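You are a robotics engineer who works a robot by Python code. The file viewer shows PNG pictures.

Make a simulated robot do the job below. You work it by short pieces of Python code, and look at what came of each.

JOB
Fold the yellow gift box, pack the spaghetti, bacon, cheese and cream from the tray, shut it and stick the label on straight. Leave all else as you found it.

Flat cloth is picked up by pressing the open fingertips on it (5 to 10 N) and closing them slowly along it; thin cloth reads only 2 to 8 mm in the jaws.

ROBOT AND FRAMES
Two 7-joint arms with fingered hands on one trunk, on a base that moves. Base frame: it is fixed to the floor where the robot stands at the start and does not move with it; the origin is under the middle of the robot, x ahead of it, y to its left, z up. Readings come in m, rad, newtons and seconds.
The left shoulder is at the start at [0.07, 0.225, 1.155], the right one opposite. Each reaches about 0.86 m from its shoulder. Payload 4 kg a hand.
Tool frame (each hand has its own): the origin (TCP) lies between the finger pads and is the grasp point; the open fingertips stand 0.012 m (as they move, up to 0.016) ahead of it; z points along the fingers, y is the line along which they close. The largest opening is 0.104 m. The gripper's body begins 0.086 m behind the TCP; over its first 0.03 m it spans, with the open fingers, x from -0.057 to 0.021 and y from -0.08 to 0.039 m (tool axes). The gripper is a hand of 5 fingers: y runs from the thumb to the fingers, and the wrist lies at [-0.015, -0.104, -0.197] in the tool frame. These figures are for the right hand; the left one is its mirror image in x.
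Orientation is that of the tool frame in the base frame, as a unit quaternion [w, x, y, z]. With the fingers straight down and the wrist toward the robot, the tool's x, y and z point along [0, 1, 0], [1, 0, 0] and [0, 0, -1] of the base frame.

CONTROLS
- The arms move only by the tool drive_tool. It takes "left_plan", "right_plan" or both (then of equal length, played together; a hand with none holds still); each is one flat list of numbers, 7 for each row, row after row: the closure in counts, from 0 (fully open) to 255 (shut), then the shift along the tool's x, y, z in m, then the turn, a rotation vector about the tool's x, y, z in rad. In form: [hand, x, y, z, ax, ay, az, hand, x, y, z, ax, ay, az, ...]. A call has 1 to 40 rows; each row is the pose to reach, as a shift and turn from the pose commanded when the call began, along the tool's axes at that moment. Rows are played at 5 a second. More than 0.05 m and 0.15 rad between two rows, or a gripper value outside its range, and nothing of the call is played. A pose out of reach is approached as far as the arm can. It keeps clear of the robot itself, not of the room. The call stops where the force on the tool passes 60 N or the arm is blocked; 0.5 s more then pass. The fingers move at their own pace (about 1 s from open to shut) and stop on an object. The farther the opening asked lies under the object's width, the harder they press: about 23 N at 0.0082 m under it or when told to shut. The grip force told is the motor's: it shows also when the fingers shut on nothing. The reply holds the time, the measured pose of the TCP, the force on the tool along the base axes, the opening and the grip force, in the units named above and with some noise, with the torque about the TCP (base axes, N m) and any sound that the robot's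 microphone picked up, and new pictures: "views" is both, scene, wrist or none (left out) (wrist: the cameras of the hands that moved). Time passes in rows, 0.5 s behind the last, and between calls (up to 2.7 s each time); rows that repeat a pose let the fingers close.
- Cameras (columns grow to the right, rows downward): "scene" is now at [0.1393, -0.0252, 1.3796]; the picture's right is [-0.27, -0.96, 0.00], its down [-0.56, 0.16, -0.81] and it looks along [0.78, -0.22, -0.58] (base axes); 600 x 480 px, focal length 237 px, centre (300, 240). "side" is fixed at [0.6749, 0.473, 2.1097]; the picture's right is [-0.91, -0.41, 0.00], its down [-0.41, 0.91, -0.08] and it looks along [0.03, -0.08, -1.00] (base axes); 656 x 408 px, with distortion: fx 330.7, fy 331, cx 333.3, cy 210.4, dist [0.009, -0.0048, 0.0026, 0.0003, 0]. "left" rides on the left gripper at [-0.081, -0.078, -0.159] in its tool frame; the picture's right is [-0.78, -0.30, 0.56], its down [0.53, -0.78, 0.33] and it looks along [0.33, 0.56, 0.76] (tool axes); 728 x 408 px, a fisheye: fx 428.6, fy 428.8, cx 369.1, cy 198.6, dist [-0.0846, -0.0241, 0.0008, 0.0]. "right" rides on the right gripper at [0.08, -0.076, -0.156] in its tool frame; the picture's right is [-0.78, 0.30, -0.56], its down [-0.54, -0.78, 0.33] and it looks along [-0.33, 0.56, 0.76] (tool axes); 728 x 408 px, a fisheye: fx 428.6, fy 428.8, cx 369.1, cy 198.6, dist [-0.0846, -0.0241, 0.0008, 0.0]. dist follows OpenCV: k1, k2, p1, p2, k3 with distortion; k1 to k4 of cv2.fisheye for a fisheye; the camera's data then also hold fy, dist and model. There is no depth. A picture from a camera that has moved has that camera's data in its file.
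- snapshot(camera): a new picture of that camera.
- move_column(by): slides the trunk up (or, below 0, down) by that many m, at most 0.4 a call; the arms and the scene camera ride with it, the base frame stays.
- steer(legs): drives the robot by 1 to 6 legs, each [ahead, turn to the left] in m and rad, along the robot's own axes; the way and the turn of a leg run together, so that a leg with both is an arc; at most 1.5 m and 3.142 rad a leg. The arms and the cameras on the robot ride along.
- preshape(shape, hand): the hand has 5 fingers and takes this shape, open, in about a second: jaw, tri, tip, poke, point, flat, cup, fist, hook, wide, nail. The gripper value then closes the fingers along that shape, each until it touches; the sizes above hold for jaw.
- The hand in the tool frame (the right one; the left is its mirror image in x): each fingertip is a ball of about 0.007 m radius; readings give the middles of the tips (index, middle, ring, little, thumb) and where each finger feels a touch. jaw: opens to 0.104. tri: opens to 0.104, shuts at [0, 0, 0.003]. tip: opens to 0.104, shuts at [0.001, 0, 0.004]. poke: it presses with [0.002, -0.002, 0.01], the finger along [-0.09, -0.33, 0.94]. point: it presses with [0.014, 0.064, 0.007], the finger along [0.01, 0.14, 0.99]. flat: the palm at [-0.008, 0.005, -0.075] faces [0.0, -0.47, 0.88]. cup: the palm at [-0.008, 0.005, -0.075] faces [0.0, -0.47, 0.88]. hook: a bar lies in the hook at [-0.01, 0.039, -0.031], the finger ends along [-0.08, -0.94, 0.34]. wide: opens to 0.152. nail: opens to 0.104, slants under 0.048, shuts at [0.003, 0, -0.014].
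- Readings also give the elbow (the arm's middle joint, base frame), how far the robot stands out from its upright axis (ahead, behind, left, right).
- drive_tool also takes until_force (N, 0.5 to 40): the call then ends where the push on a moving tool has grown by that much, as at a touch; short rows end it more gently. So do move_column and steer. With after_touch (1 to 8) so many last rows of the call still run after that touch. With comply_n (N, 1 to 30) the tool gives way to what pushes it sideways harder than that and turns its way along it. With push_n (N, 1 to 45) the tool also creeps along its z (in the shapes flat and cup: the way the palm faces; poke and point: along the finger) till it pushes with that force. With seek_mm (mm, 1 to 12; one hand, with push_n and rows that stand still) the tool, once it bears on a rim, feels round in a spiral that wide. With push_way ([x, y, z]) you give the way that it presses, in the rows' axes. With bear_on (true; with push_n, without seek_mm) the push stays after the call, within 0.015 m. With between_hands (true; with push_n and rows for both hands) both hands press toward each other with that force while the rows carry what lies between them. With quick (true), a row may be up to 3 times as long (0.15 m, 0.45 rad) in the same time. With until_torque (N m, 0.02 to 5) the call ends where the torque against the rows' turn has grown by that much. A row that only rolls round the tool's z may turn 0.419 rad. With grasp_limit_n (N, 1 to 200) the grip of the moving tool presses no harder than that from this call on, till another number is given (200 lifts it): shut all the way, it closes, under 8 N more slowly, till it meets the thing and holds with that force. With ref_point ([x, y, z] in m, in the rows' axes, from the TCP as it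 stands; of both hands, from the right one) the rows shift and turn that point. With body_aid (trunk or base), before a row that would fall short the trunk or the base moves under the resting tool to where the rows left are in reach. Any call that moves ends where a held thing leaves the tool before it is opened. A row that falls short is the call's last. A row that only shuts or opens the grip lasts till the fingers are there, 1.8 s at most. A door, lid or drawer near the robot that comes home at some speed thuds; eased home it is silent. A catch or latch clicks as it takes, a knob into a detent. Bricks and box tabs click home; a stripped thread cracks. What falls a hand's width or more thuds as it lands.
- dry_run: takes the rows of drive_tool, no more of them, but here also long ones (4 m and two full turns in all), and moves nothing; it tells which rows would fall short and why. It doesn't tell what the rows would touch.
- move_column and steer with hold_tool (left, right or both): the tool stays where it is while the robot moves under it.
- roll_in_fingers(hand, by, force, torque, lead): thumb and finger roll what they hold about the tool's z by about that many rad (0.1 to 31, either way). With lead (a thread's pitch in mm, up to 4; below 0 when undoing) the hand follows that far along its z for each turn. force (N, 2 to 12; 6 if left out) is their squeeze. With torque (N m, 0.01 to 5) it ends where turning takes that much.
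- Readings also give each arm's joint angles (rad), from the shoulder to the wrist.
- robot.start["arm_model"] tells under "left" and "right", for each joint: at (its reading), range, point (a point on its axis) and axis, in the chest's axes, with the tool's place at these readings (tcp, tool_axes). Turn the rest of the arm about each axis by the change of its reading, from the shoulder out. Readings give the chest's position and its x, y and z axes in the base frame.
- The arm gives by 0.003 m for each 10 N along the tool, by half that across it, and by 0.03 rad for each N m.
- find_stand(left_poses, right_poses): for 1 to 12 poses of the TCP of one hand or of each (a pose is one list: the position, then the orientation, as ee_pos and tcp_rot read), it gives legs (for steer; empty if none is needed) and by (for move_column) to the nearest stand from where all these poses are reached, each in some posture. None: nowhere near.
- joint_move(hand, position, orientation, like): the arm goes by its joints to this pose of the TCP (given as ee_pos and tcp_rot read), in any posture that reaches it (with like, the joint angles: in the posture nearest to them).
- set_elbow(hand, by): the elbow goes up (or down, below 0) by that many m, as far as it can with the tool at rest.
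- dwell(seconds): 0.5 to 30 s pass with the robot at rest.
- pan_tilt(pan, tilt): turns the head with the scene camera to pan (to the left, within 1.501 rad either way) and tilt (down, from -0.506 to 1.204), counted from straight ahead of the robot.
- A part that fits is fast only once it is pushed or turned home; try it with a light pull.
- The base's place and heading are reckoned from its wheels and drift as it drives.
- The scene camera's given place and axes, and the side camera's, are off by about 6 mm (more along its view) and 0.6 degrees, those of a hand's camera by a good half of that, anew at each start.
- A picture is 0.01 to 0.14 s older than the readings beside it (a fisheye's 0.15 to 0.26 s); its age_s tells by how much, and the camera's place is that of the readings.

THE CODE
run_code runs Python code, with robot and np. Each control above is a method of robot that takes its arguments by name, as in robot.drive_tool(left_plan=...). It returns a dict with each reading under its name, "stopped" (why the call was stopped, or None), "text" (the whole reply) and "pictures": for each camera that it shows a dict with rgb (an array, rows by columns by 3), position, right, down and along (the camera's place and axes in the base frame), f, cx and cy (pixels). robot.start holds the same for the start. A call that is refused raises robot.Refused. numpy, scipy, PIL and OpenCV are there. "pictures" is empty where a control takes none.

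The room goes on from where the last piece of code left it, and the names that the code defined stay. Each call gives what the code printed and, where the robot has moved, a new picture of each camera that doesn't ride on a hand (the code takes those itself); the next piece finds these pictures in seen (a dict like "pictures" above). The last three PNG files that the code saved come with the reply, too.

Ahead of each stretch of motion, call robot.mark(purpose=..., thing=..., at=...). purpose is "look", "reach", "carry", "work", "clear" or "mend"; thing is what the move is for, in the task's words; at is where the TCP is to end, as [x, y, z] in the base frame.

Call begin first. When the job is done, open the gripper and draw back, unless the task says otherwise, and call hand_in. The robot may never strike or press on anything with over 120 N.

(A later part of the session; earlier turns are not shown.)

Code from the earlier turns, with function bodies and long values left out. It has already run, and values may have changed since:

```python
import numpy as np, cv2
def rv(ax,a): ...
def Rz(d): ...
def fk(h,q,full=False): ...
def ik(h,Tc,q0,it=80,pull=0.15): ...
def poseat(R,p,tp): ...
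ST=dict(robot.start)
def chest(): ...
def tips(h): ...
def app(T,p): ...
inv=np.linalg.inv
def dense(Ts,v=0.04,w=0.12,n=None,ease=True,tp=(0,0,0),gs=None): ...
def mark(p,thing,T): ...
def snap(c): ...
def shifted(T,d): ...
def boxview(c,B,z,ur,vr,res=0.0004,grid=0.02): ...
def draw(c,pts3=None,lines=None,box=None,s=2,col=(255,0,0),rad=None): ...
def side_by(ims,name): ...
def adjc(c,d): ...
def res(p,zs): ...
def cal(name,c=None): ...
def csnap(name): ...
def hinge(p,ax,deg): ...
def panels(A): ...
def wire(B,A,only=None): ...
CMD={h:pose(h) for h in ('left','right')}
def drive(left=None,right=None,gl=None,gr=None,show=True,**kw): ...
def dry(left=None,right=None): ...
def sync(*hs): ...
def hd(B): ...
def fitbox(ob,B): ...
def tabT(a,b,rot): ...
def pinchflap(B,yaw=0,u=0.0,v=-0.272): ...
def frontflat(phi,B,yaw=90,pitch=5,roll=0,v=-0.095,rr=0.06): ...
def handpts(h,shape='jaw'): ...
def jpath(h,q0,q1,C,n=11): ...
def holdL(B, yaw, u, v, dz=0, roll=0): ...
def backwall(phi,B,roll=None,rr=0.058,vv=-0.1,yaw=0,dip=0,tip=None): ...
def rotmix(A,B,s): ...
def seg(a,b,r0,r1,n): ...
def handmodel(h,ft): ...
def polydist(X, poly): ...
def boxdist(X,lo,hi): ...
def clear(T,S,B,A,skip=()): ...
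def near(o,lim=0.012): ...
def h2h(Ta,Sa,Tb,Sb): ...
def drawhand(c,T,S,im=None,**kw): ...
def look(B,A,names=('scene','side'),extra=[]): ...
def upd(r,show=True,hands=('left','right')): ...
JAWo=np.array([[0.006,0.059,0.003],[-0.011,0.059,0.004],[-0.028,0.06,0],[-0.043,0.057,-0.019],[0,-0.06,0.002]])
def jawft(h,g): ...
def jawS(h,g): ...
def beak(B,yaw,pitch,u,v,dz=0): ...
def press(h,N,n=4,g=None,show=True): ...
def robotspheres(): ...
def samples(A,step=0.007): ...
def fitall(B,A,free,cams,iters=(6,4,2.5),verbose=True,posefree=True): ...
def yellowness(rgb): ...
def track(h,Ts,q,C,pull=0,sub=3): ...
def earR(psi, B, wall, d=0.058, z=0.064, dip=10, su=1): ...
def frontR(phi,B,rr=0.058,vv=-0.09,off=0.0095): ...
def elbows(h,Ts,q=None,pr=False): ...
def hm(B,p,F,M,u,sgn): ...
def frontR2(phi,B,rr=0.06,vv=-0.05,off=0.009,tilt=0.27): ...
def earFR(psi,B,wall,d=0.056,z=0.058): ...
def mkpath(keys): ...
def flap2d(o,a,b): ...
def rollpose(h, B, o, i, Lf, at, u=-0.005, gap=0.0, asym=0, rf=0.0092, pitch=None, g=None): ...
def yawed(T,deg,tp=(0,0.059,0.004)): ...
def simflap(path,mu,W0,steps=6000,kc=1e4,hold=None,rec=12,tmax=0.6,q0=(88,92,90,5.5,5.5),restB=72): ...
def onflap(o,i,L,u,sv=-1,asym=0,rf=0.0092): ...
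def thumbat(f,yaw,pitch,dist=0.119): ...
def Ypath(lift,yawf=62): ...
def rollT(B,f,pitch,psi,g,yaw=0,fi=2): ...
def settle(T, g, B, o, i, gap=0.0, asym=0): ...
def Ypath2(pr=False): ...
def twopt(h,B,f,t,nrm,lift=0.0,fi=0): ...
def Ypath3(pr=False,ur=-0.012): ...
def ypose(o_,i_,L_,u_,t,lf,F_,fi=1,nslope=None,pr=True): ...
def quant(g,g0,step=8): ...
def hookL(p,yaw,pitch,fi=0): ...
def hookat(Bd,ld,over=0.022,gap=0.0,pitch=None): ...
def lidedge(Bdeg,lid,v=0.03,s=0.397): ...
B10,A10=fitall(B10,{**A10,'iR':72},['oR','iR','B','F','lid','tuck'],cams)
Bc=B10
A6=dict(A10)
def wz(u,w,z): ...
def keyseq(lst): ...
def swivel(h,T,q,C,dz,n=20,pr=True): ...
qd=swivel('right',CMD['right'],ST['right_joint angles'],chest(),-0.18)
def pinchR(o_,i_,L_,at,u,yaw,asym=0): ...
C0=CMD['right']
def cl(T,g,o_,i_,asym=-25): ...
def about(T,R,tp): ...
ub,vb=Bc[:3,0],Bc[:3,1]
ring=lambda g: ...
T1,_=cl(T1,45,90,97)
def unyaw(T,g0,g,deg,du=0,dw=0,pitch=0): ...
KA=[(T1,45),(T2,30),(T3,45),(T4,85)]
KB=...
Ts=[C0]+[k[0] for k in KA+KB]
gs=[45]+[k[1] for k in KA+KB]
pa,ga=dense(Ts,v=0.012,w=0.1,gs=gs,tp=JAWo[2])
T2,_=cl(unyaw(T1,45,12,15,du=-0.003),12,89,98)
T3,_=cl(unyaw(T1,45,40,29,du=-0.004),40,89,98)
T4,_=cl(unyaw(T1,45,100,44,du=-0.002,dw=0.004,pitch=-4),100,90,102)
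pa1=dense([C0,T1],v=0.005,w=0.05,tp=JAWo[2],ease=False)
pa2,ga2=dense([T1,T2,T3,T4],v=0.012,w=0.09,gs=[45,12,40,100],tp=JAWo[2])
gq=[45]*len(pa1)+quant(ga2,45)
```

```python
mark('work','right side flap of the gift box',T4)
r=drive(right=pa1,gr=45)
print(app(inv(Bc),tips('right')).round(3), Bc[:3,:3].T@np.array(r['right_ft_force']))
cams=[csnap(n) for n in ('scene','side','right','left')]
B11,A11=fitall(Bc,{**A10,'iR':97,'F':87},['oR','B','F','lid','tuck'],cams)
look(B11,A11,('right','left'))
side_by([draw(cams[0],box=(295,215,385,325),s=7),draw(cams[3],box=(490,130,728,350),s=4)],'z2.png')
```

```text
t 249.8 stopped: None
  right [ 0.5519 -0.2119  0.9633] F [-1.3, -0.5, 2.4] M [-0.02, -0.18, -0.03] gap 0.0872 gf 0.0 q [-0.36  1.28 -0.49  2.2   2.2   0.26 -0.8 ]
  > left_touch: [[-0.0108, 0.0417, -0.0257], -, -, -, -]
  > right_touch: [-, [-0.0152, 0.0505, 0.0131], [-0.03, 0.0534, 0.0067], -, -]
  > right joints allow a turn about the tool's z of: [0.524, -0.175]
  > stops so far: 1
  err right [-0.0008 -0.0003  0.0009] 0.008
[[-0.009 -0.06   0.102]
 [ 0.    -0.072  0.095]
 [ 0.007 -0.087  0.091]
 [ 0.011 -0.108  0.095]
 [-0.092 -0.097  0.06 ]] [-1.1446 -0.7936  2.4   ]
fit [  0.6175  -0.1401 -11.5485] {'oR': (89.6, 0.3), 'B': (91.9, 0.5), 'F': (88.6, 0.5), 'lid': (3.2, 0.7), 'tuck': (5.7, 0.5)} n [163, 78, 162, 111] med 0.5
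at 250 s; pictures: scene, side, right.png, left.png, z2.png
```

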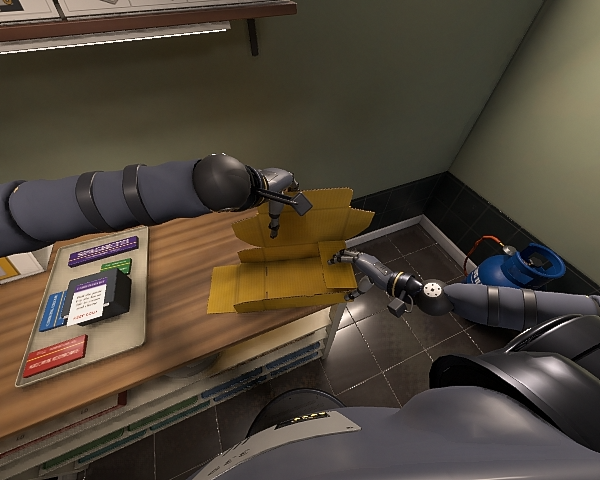

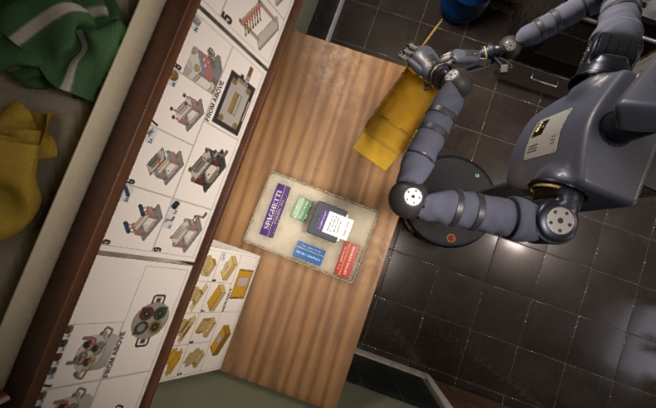

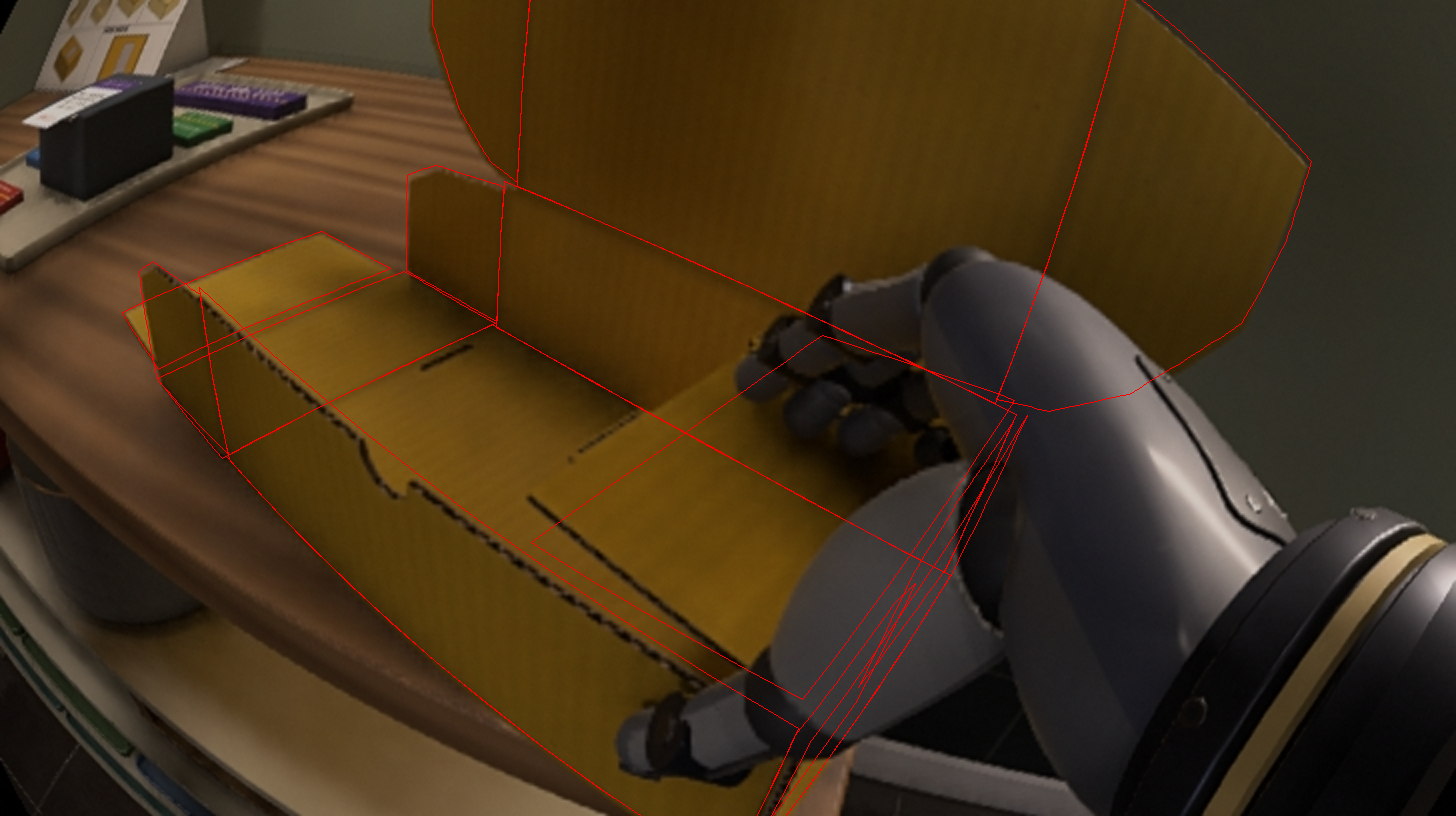

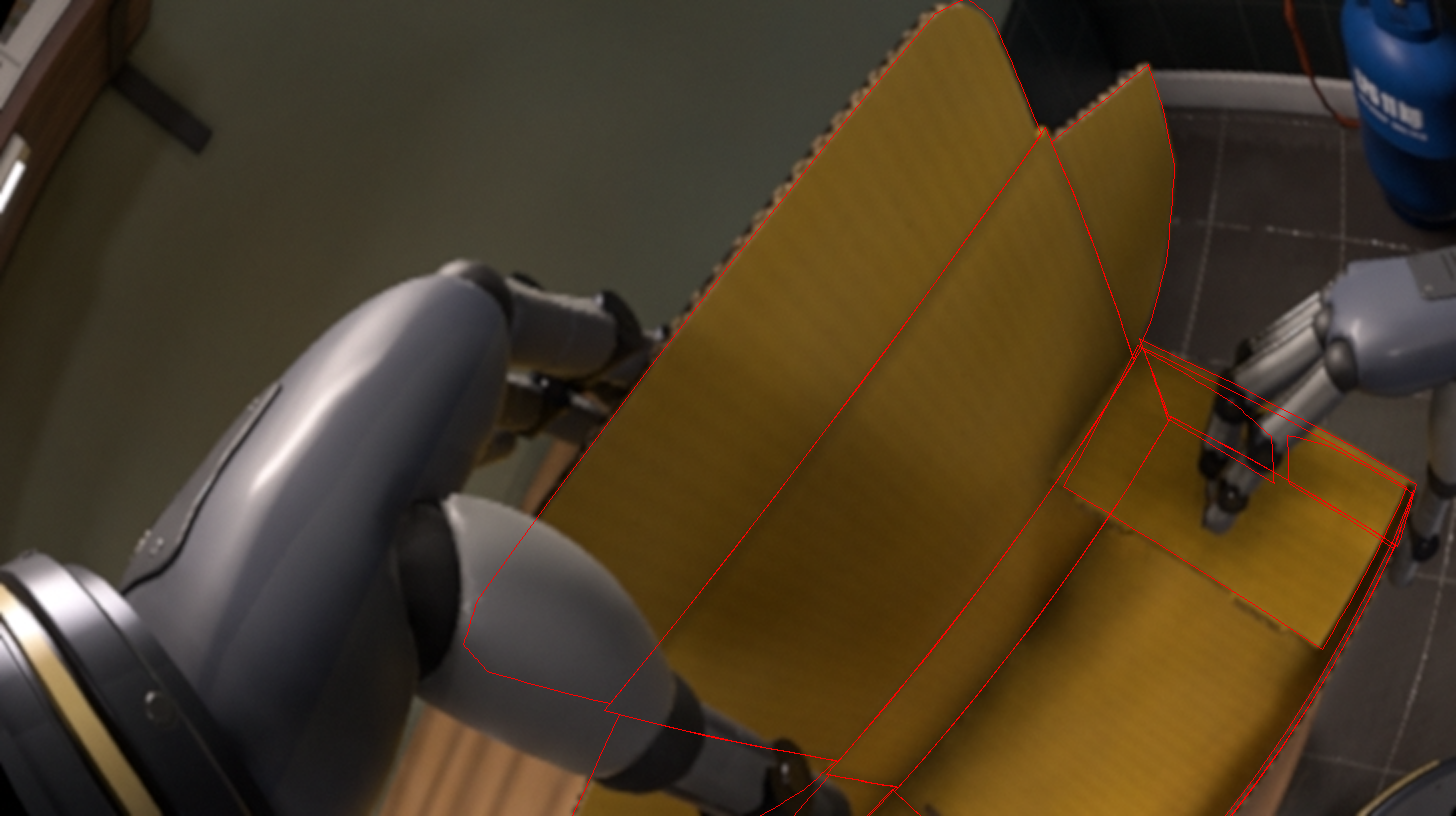

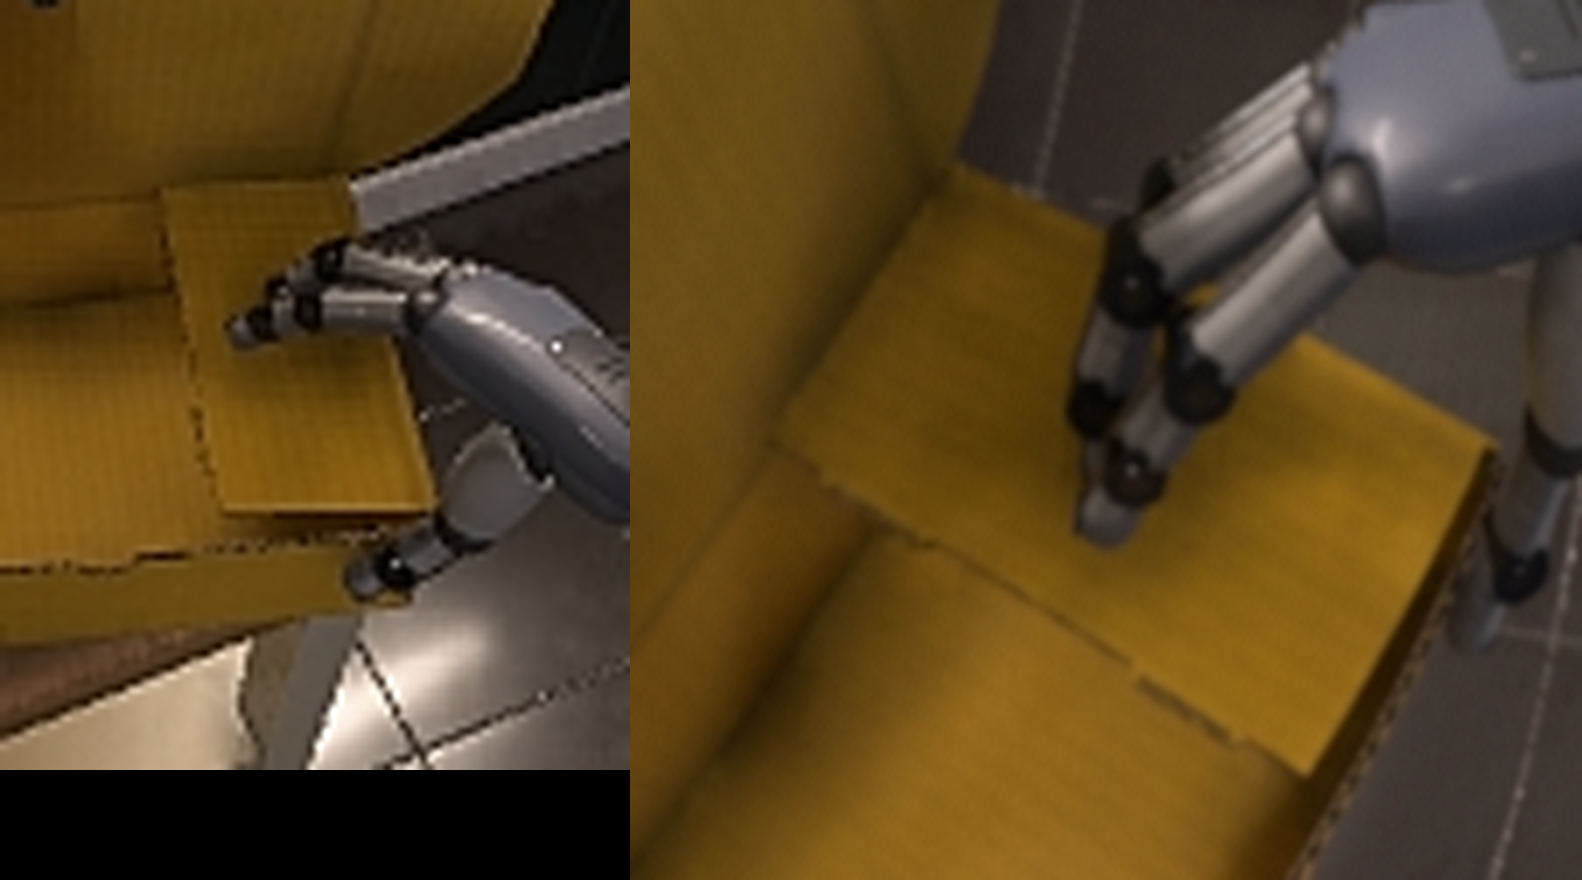

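```python
Bc=B11; A6=dict(A11); ub,vb=Bc[:3,0],Bc[:3,1]; C0=CMD['right']
print(app(inv(Bc),tips('right')).round(4))
T2,_=cl(unyaw(C0,45,12,16,du=-0.002),12,89,99)
T3,_=cl(unyaw(C0,45,40,30,du=-0.003),40,89,100)
T4,_=cl(unyaw(C0,45,104,45,du=-0.002,dw=0.005,pitch=-4),104,90,105)
pa2,ga2=dense([C0,T2,T3,T4],v=0.012,w=0.09,gs=[45,12,40,104],tp=JAWo[2]); print(np.round(ga2))
gq=[28,14,14,14,22,33,44,63,81,104,104]; assert len(gq)==len(pa2)
for T,g in zip(pa2,gq): print(g,app(inv(Bc)@T,jawft('right',g)[[2,4]]).round(3).tolist(),near(clear(T,jawS('right',g),Bc,{**A6,'oR':90,'iR':98,'F':86,'eFR':90,'eBR':90},skip=('iR',)),0.01))
rr=dry(right=pa2)
if 'every row' in rr['text']:
    r=drive(right=pa2,gr=gq)
    print(app(inv(Bc),tips('right')).round(3), Bc[:3,:3].T@np.array(r['right_ft_force']))
    cams=[csnap(n) for n in ('scene','side','right','left')]
    B12,A12=fitall(Bc,{**A11,'iR':100,'F':85},['oR','B','F','lid','tuck'],cams)
    look(B12,A12,('right','left'))
    side_by([draw(cams[0],box=(295,215,385,325),s=7),draw(cams[3],box=(490,130,728,350),s=4)],'z2.png')
```

```text
[[-0.0082 -0.063   0.1021]
 [ 0.0001 -0.0753  0.0947]
 [ 0.0067 -0.0899  0.0914]
 [ 0.0094 -0.1109  0.0947]
 [-0.0933 -0.0967  0.06  ]]
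89 99 g12 tip 2 [0.05  0.041 0.03  0.007] [16.  6.  0.  3.] sh -0.3 thumb [-0.099 -0.129  0.052] wr [-0.12 -0.29  0.18] iR:-2(18) oR:7(37) F:9(37) eFR:9(37)
89 100 g40 tip 2 [0.043 0.038 0.03  0.011] [15.  6.  0.  3.] sh -0.9 thumb [-0.08  -0.146  0.056] wr [-0.07 -0.31  0.19] iR:-2(18) oR:11(36)
90 105 g104 tip 2 [0.037 0.036 0.032 0.019] [14.  5.  0.  3.] sh -5.1 thumb [-0.05  -0.142  0.066] wr [-0.  -0.3  0.2] iR:-2(18) oR:8(36) eFR:11(36)
[ 40.  32.  22.  12.  22.  32.  43.  64.  84.  98. 104.]
28 [[0.009, -0.088, 0.088], [-0.097, -0.101, 0.056]] F:0(38) eFR:3(39) oR:6(39)
14 [[0.009, -0.088, 0.089], [-0.101, -0.111, 0.054]] F:2(39) eFR:3(38) oR:5(39)
14 [[0.007, -0.088, 0.087], [-0.101, -0.12, 0.053]] eFR:4(38) F:4(38) oR:6(38)
14 [[0.006, -0.088, 0.087], [-0.099, -0.129, 0.052]] oR:7(37) eFR:7(37) F:7(37)
22 [[0.005, -0.088, 0.087], [-0.093, -0.136, 0.053]] oR:6(36) eFR:8(36) F:8(36)
33 [[0.005, -0.089, 0.087], [-0.086, -0.142, 0.055]] oR:8(36)
44 [[0.005, -0.088, 0.086], [-0.079, -0.146, 0.057]] 
63 [[0.005, -0.088, 0.085], [-0.07, -0.147, 0.06]] 
81 [[0.005, -0.086, 0.084], [-0.06, -0.146, 0.063]] 
104 [[0.005, -0.086, 0.082], [-0.053, -0.142, 0.066]] oR:8(36)
104 [[0.006, -0.084, 0.082], [-0.05, -0.142, 0.066]] oR:8(36)
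dry: every row is in reach
right fingertips at the last pose, as now bent (base frame): [[0.586, -0.202, 0.982], [0.599, -0.209, 0.975], [0.613, -0.217, 0.971], [0.628, -0.233, 0.975], [0.533, -0.28, 0.946]]
t 252.5 stopped: None
  right [ 0.5649 -0.2433  0.9655] F [1.3, 0.3, 2.4] M [0.05, -0.13, 0.03] gap 0.0634 gf 0.1 q [ 0.03  1.   -0.3   1.71  2.09 -1.07 -0.95]
  > right_touch: [-, -, [-0.0313, 0.041, 0.0075], -, -]
  > right joints allow a turn about the tool's z of: [3.316, -2.443]
  > stops so far: 1
  err right [0.0016 0.0006 0.0003] 0.004
[[-0.022 -0.077  0.098]
 [-0.007 -0.08   0.09 ]
 [ 0.009 -0.084  0.086]
 [ 0.026 -0.095  0.089]
 [-0.049 -0.146  0.068]] [1.2136 0.5542 2.4   ]
fit [  0.6176  -0.1386 -10.9626] {'oR': (90.2, 0.3), 'B': (91.9, 0.4), 'F': (86.9, 0.2), 'lid': (2.9, 0.7), 'tuck': (3.7, 0.6)} n [182, 47, 183, 142] med 0.66
at 252 s; pictures: scene, side, right.png, left.png, z2.png
```

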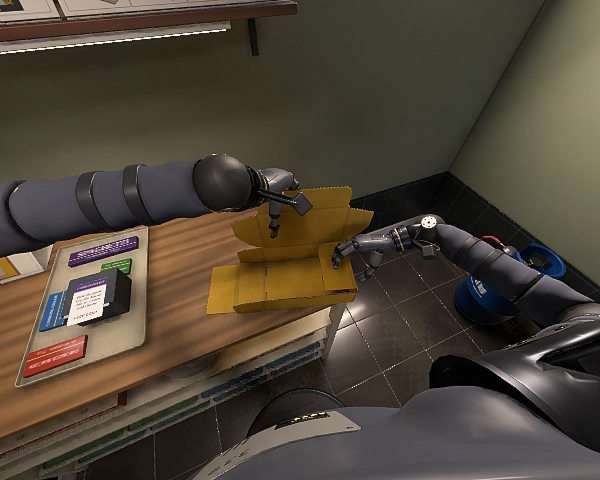

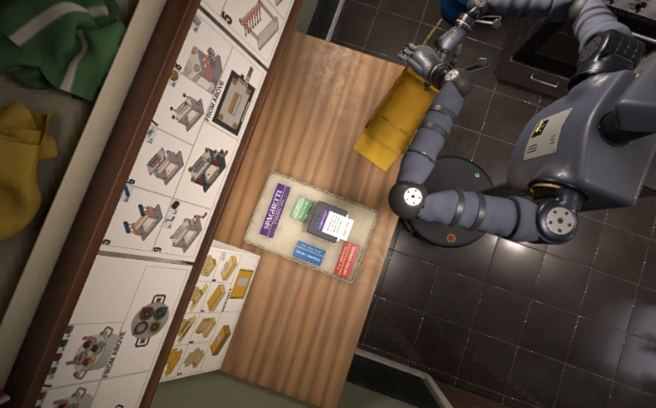

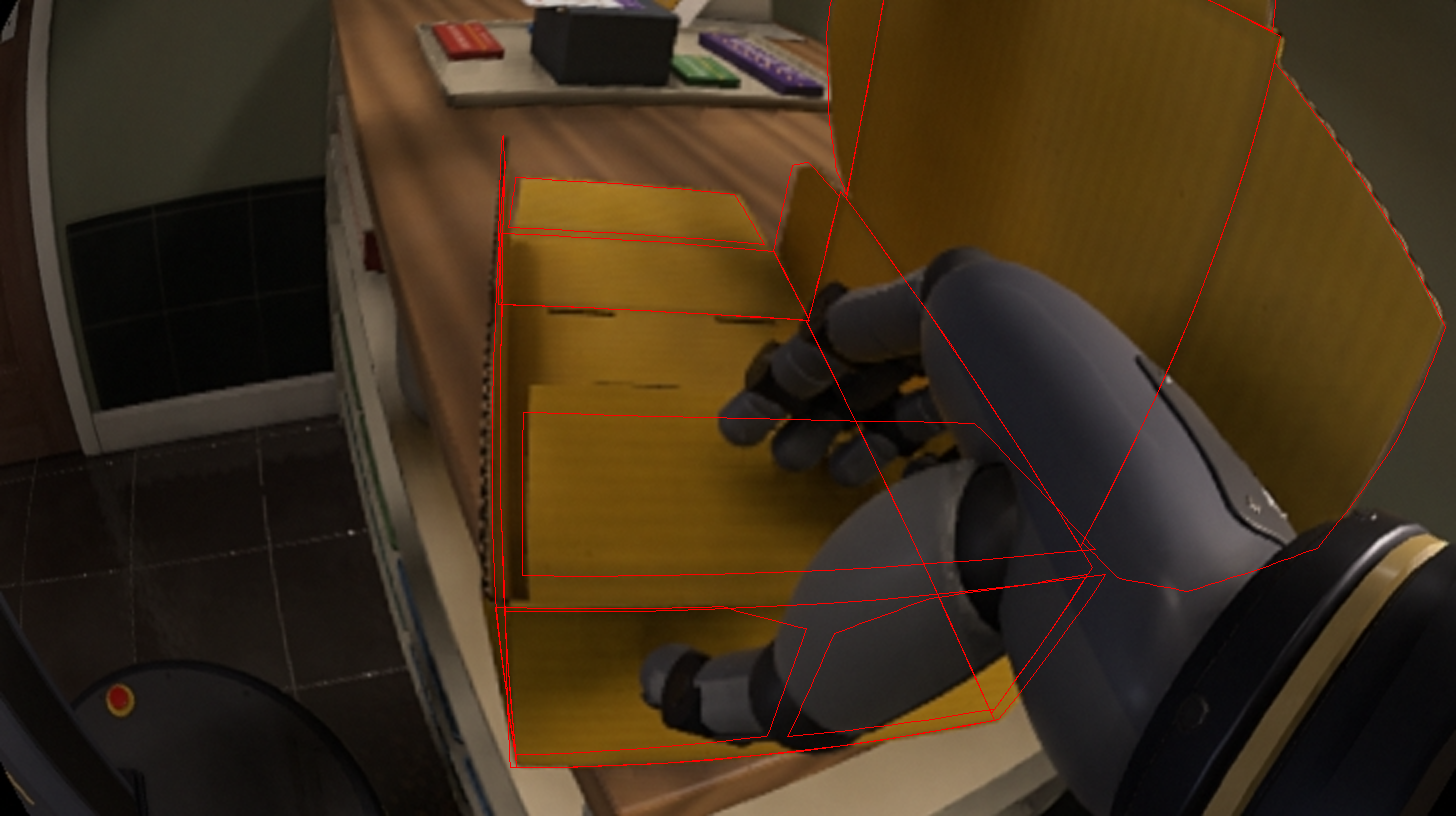

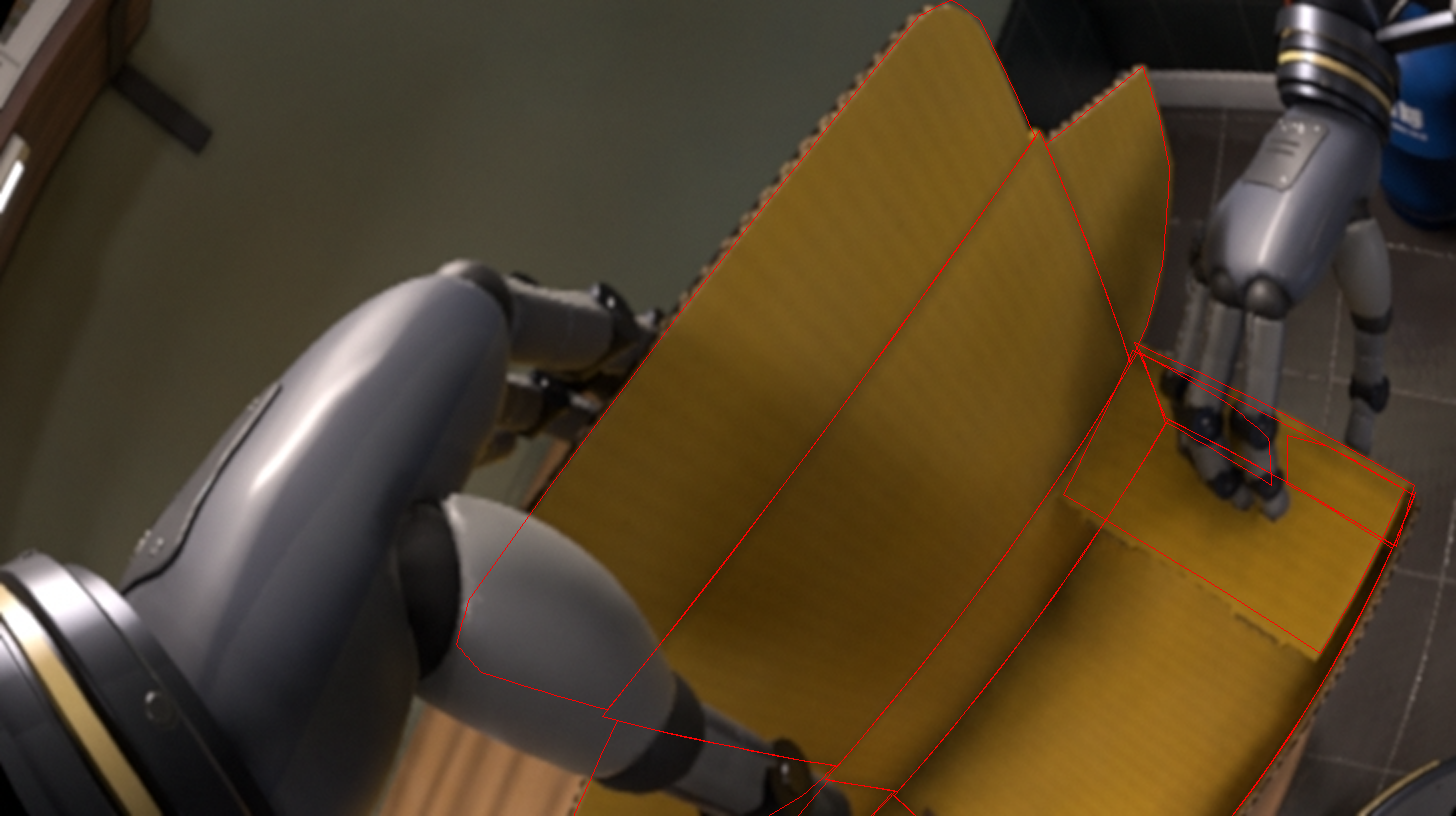

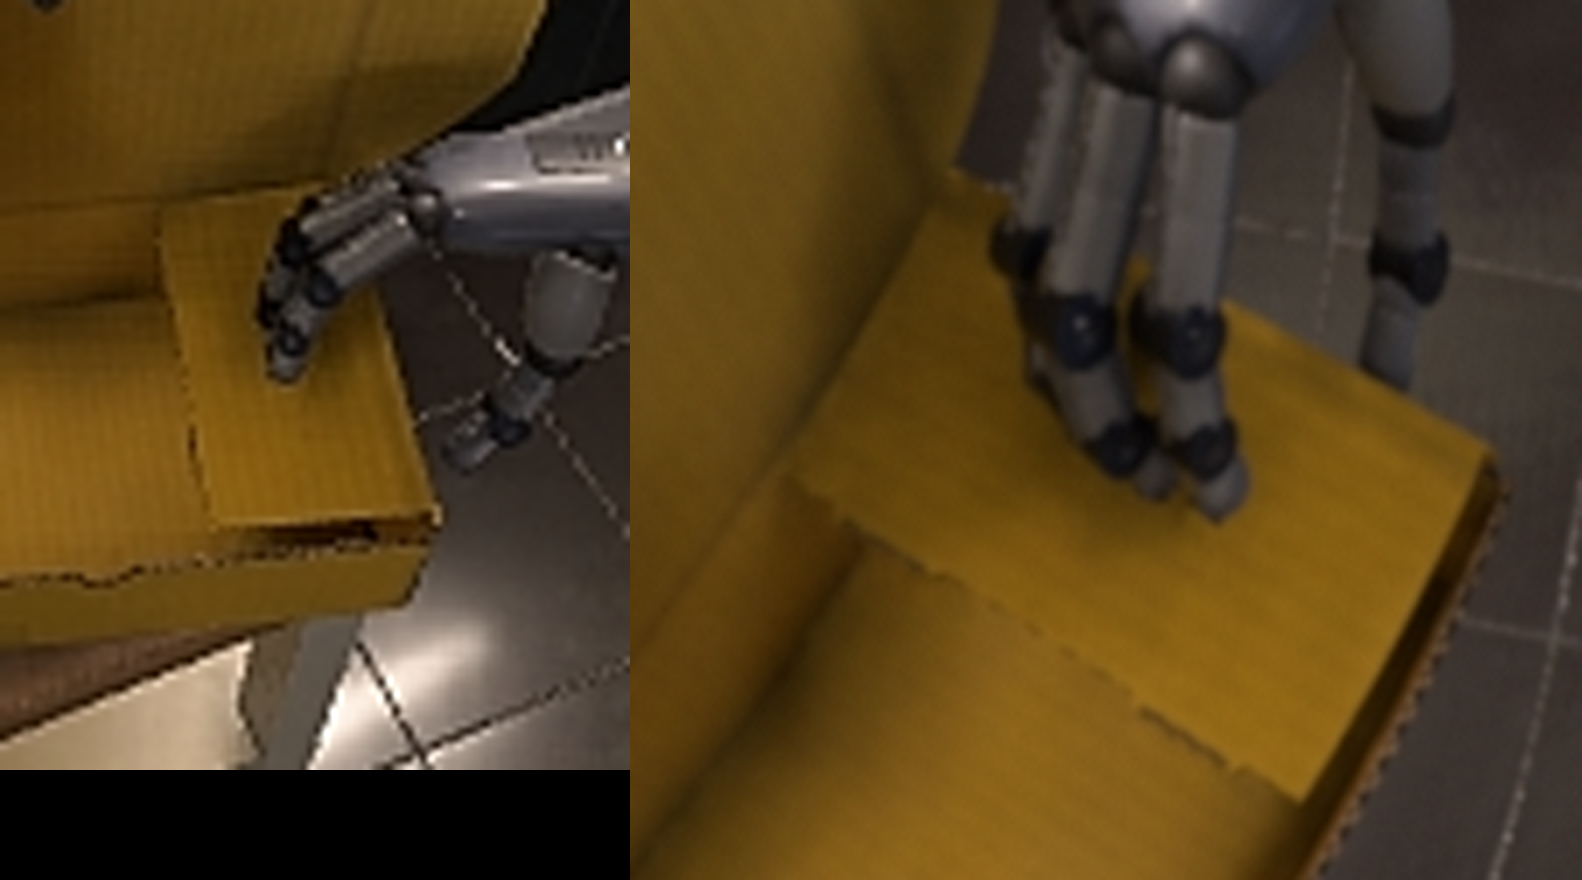

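```python
Bc=B12; A6=dict(A12); C0=CMD['right']
KB=[pinchR(90,124,0.043,0.030,-0.016,16,-22),pinchR(90,150,0.049,0.042,-0.018,6,-12),pinchR(90,174,0.052,0.050,-0.018,1,-2)]
pb,gb=dense([C0]+[k[0] for k in KB],v=0.008,w=0.08,gs=[104]+[k[1] for k in KB],tp=JAWo[1]); gq=quant(gb,104); print(len(pb),gq)
for T,g in zip(pb,gq): print(g,app(inv(Bc)@T,jawft('right',g)[[1,4]]).round(3).tolist(),near(clear(T,jawS('right',g),Bc,{**A6,'oR':90,'iR':120,'F':86,'eFR':90,'eBR':90},skip=('iR','eFR','eBR')),0.015))
rr=dry(right=pb)
if 'every row' in rr['text']:
    mark('work','right side wall of the gift box',pb[-1])
    r=drive(right=pb,gr=gq,grasp_limit_n=14)
    print(app(inv(Bc),tips('right')).round(4), Bc[:3,:3].T@np.array(r['right_ft_force']))
    cams=[csnap(n) for n in ('scene','side','right','left')]
    B13,A13=fitall(Bc,{**A12,'iR':174,'F':86},['oR','B','F','lid','tuck'],cams)
    look(B13,A13,('right','left'))
    side_by([draw(cams[0],box=(295,215,385,325),s=7),draw(cams[3],box=(490,130,728,350),s=4)],'z2.png')
```

```text
90 124 g145 p14 tip 1 [0.047 0.043 0.037 0.022] [3. 0. 1. 9.] thumb [-0.032 -0.13   0.051] wr [-0.05 -0.25  0.23] oR:-4(36) eFR:-1(36) iR:-1(9)
90 150 g170 p5 tip 1 [0.05  0.049 0.045 0.031] [2. 0. 1. 6.] thumb [-0.023 -0.133  0.039] wr [-0.02 -0.23  0.23] oR:-1(36) iR:-0(9) eFR:2(36)
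90 174 g214 p-1 tip 1 [0.052 0.052 0.048 0.035] [0. 0. 1. 4.] thumb [-0.019 -0.134  0.031] wr [-0.01 -0.22  0.23] oR:0(36) iR:0(9) eFR:3(36) eBR:12(18)
15 [104, 104, 118, 118, 130, 130, 142, 142, 155, 155, 168, 182, 198, 214, 214]
104 [[-0.009, -0.079, 0.086], [-0.05, -0.142, 0.066]] oR:8(36)
104 [[-0.008, -0.077, 0.085], [-0.047, -0.14, 0.065]] oR:6(36)
118 [[-0.007, -0.077, 0.082], [-0.043, -0.136, 0.064]] oR:2(36)
118 [[-0.006, -0.074, 0.079], [-0.04, -0.135, 0.061]] oR:1(36)
130 [[-0.006, -0.075, 0.075], [-0.037, -0.132, 0.059]] oR:-2(36)
130 [[-0.005, -0.074, 0.071], [-0.035, -0.132, 0.056]] oR:-2(36)
142 [[-0.005, -0.076, 0.066], [-0.033, -0.13, 0.053]] oR:-4(36)
142 [[-0.004, -0.077, 0.062], [-0.03, -0.132, 0.05]] oR:-2(36)
155 [[-0.005, -0.08, 0.057], [-0.027, -0.132, 0.048]] oR:-2(36)
155 [[-0.006, -0.081, 0.05], [-0.026, -0.134, 0.043]] oR:-0(36)
168 [[-0.007, -0.085, 0.044], [-0.024, -0.133, 0.04]] oR:-1(36)
182 [[-0.007, -0.089, 0.038], [-0.022, -0.133, 0.037]] oR:-1(36)
198 [[-0.007, -0.096, 0.034], [-0.02, -0.133, 0.034]] oR:-1(36)
214 [[-0.007, -0.102, 0.031], [-0.019, -0.133, 0.032]] oR:-1(36)
214 [[-0.007, -0.103, 0.029], [-0.019, -0.134, 0.031]] oR:0(36)
dry: every row is in reach
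right fingertips at the last pose, as now bent (base frame): [[0.578, -0.214, 0.912], [0.595, -0.216, 0.912], [0.611, -0.218, 0.916], [0.627, -0.221, 0.928], [0.568, -0.292, 0.915]]
t 256.0 stopped: None
  right [ 0.577  -0.2503  0.9172] F [0.5, 0.6, 2.3] M [0.03, -0.02, 0.0] gap 0.0334 gf 6.6 q [ 0.26  1.   -0.56  1.85  1.48 -1.11 -0.96]
  > left_touch: [[-0.0107, 0.041, -0.0253], -, -, -, -]
  > right_touch: [[0.0052, 0.0176, 0.006], -, -, -, [0.0008, -0.0121, 0.0017]]
  > right joints allow a turn about the tool's z of: [2.967, -2.793]
  > stops so far: 1
  err right [-0.0003  0.0007  0.0009] 0.003
[[-0.0242 -0.095   0.033 ]
 [-0.0087 -0.093   0.0332]
 [ 0.01   -0.0913  0.0363]
 [ 0.0228 -0.0956  0.048 ]
 [-0.0195 -0.1366  0.035 ]] [0.3768 0.6841 2.3   ]
fit [  0.6156  -0.1412 -10.0419] {'oR': (89.6, 0.3), 'B': (92.3, 0.4), 'F': (93.5, 0.6), 'lid': (2.1, 0.7), 'tuck': (5.1, 0.5)} n [168, 60, 103, 132] med 0.42
at 256 s; pictures: scene, side, right.png, left.png, z2.png
```

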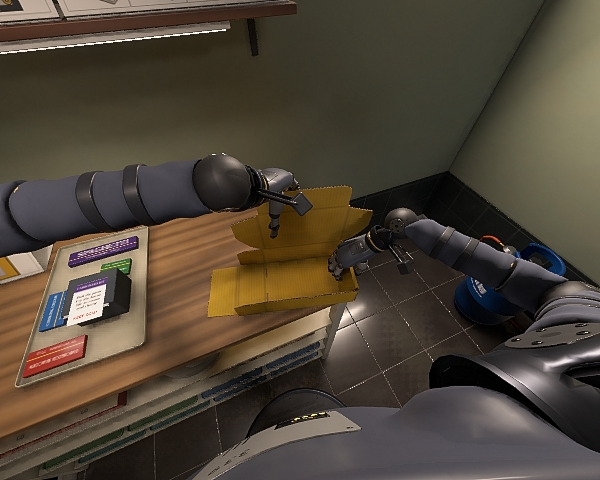

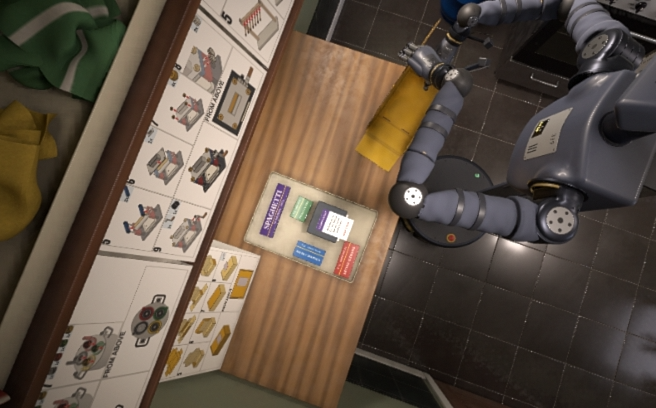

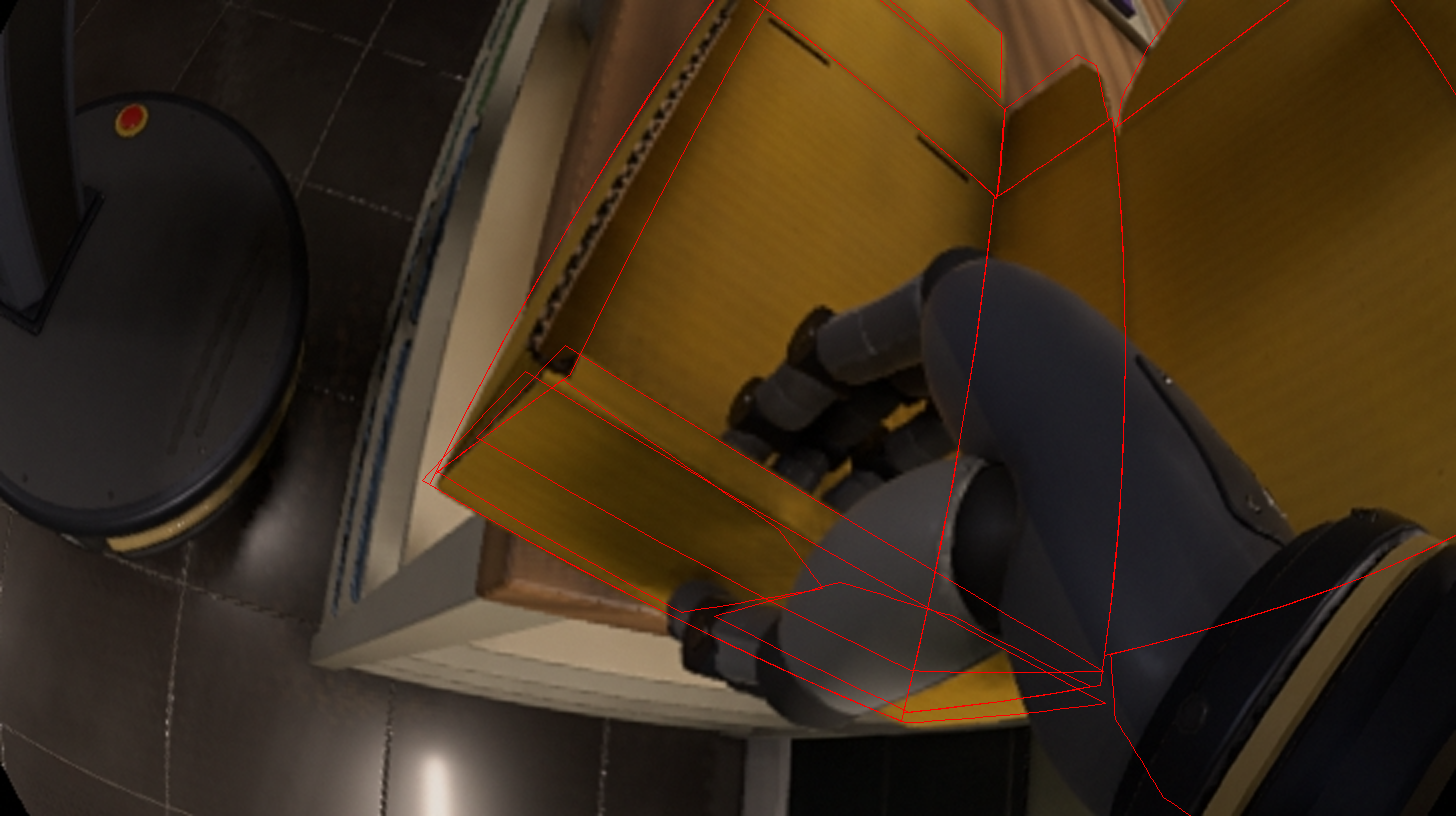

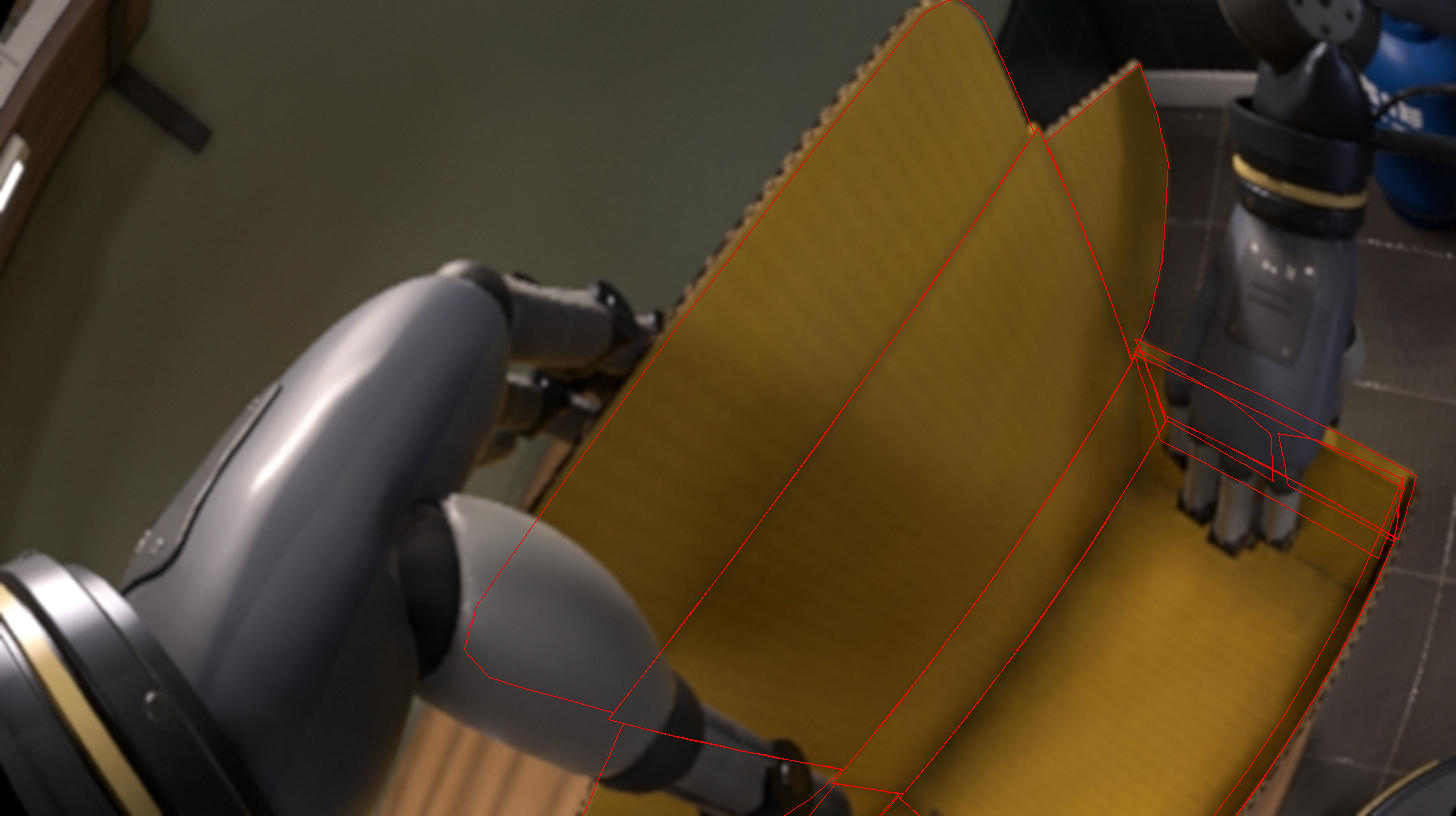

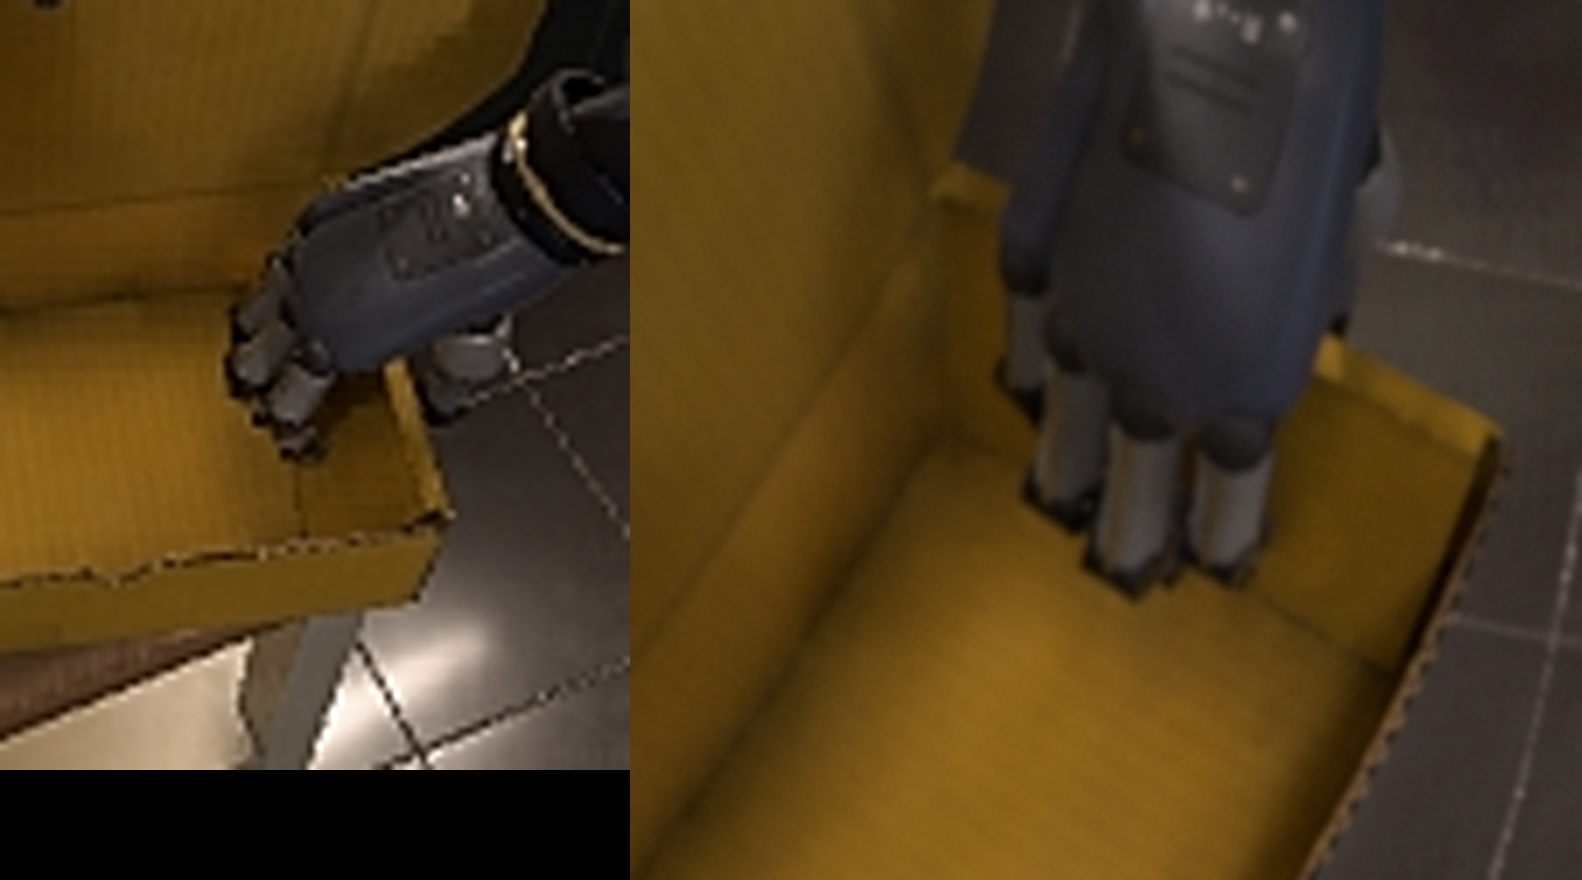

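```python
Bc=B13
T=shifted(CMD['right'],-0.002*Bc[:3,1])
r=drive(right=[T]*5,gr=255,grasp_limit_n=22)
print(r['text'])
print(app(inv(Bc),tips('right')).round(4), Bc[:3,:3].T@np.array(r['right_ft_force']))
cams=[csnap(n) for n in ('scene','side','right','left')]
side_by([draw(cams[2],box=(190,130,460,330),s=3),draw(cams[3],box=(540,150,728,340),s=4)],'z2.png')
```

```text
t 258.7 stopped: None
  right [ 0.5742 -0.2535  0.9177] F [-0.1, -0.3, 0.6] M [0.13, -0.01, 0.01] gap 0.0209 gf 21.9 q [ 0.25  1.01 -0.55  1.86  1.49 -1.1  -0.97]
  > left_mean force: [-0.11, -0.08, 0.06]
  > left_touch: [[-0.011, 0.0435, -0.026], -, -, -, -]
  > right_mean force: [0.01, -0.36, 0.03]
  > right_touch: [[0.0072, 0.0141, 0.005], [-0.0102, 0.014, 0.0056], [-0.0281, 0.0138, 0.0011], -, [0.0014, -0.0091, 0.002]]
  > right joints allow a turn about the tool's z of: [2.967, -2.793]
  > stops so far: 1
  err right [-0.0027 -0.0005  0.0014] 0.004
time: 258.7
left_ee_pos: [0.653, -0.0974, 1.1573]
left_tcp_rot: [0.086, 0.897, 0.431, 0.04]
left_ft_force: [-0.5, 0.4, -0.2]
left_mean force: [-0.11, -0.08, 0.06]
left_torque: [0.02, 0.0, 0.02]
left_finger_gap: 0.1009
left_grasp_force: 0.0
left_shape: jaw
left_fingertips: [[-0.0058, 0.0576, 0.0014], [0.0109, 0.0588, 0.0036], [0.0283, 0.0596, 0.0011], [0.0428, 0.0569, -0.0192], [-0.0006, -0.0601, 0.0021]]
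left_touch: [[-0.011, 0.0435, -0.026], -, -, -, -]
left_joint angles: [1.593, 0.319, -1.569, 1.95, 0.864, -1.124, 1.127]
left_elbow: [0.553, 0.3105, 1.3314]
right_ee_pos: [0.5742, -0.2535, 0.9177]
right_tcp_rot: [-0.001, 0.103, 0.995, -0.008]
right_ft_force: [-0.1, -0.3, 0.6]
right_mean force: [0.01, -0.36, 0.03]
right_torque: [0.13, -0.01, 0.01]
right_finger_gap: 0.0209
right_grasp_force: 21.9
right_shape: jaw
right_fingertips: [[0.0065, 0.0189, 0.0038], [-0.0115, 0.0184, 0.004], [-0.0278, 0.0192, -0.0003], [-0.0427, 0.0164, -0.0111], [0.0018, -0.0141, 0.0023]]
right_touch: [[0.0072, 0.0141, 0.005], [-0.0102, 0.014, 0.0056], [-0.0281, 0.0138, 0.0011], -, [0.0014, -0.0091, 0.002]]
right_joint angles: [0.248, 1.012, -0.55, 1.861, 1.489, -1.105, -0.969]
right_elbow: [0.2968, -0.4986, 1.1458]
right joints allow a turn about the tool's z of: [2.967, -2.793]
trunk travel left (down, up): [-0.818, 0.122]
robot x, y, heading: [0.1633, 0.0007, 0.003]
stands out: [0.568, 0.27, 0.364, 0.579]
chest position: [0.1626, -0.0004, 1.3229]
chest axes: [[1.0, 0.0029, -0.0001], [-0.0029, 1.0, 0.0002], [0.0001, -0.0002, 1.0]]
head pan, tilt: [-0.3, 0.901]
stops so far: 1
[[-0.0271 -0.0988  0.0331]
 [-0.0091 -0.0998  0.0329]
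 [ 0.0072 -0.0995  0.0372]
 [ 0.022  -0.1025  0.048 ]
 [-0.0234 -0.1319  0.0351]] [-0.0462 -0.3128  0.6   ]
at 259 s; pictures: scene, side, z2.png
```

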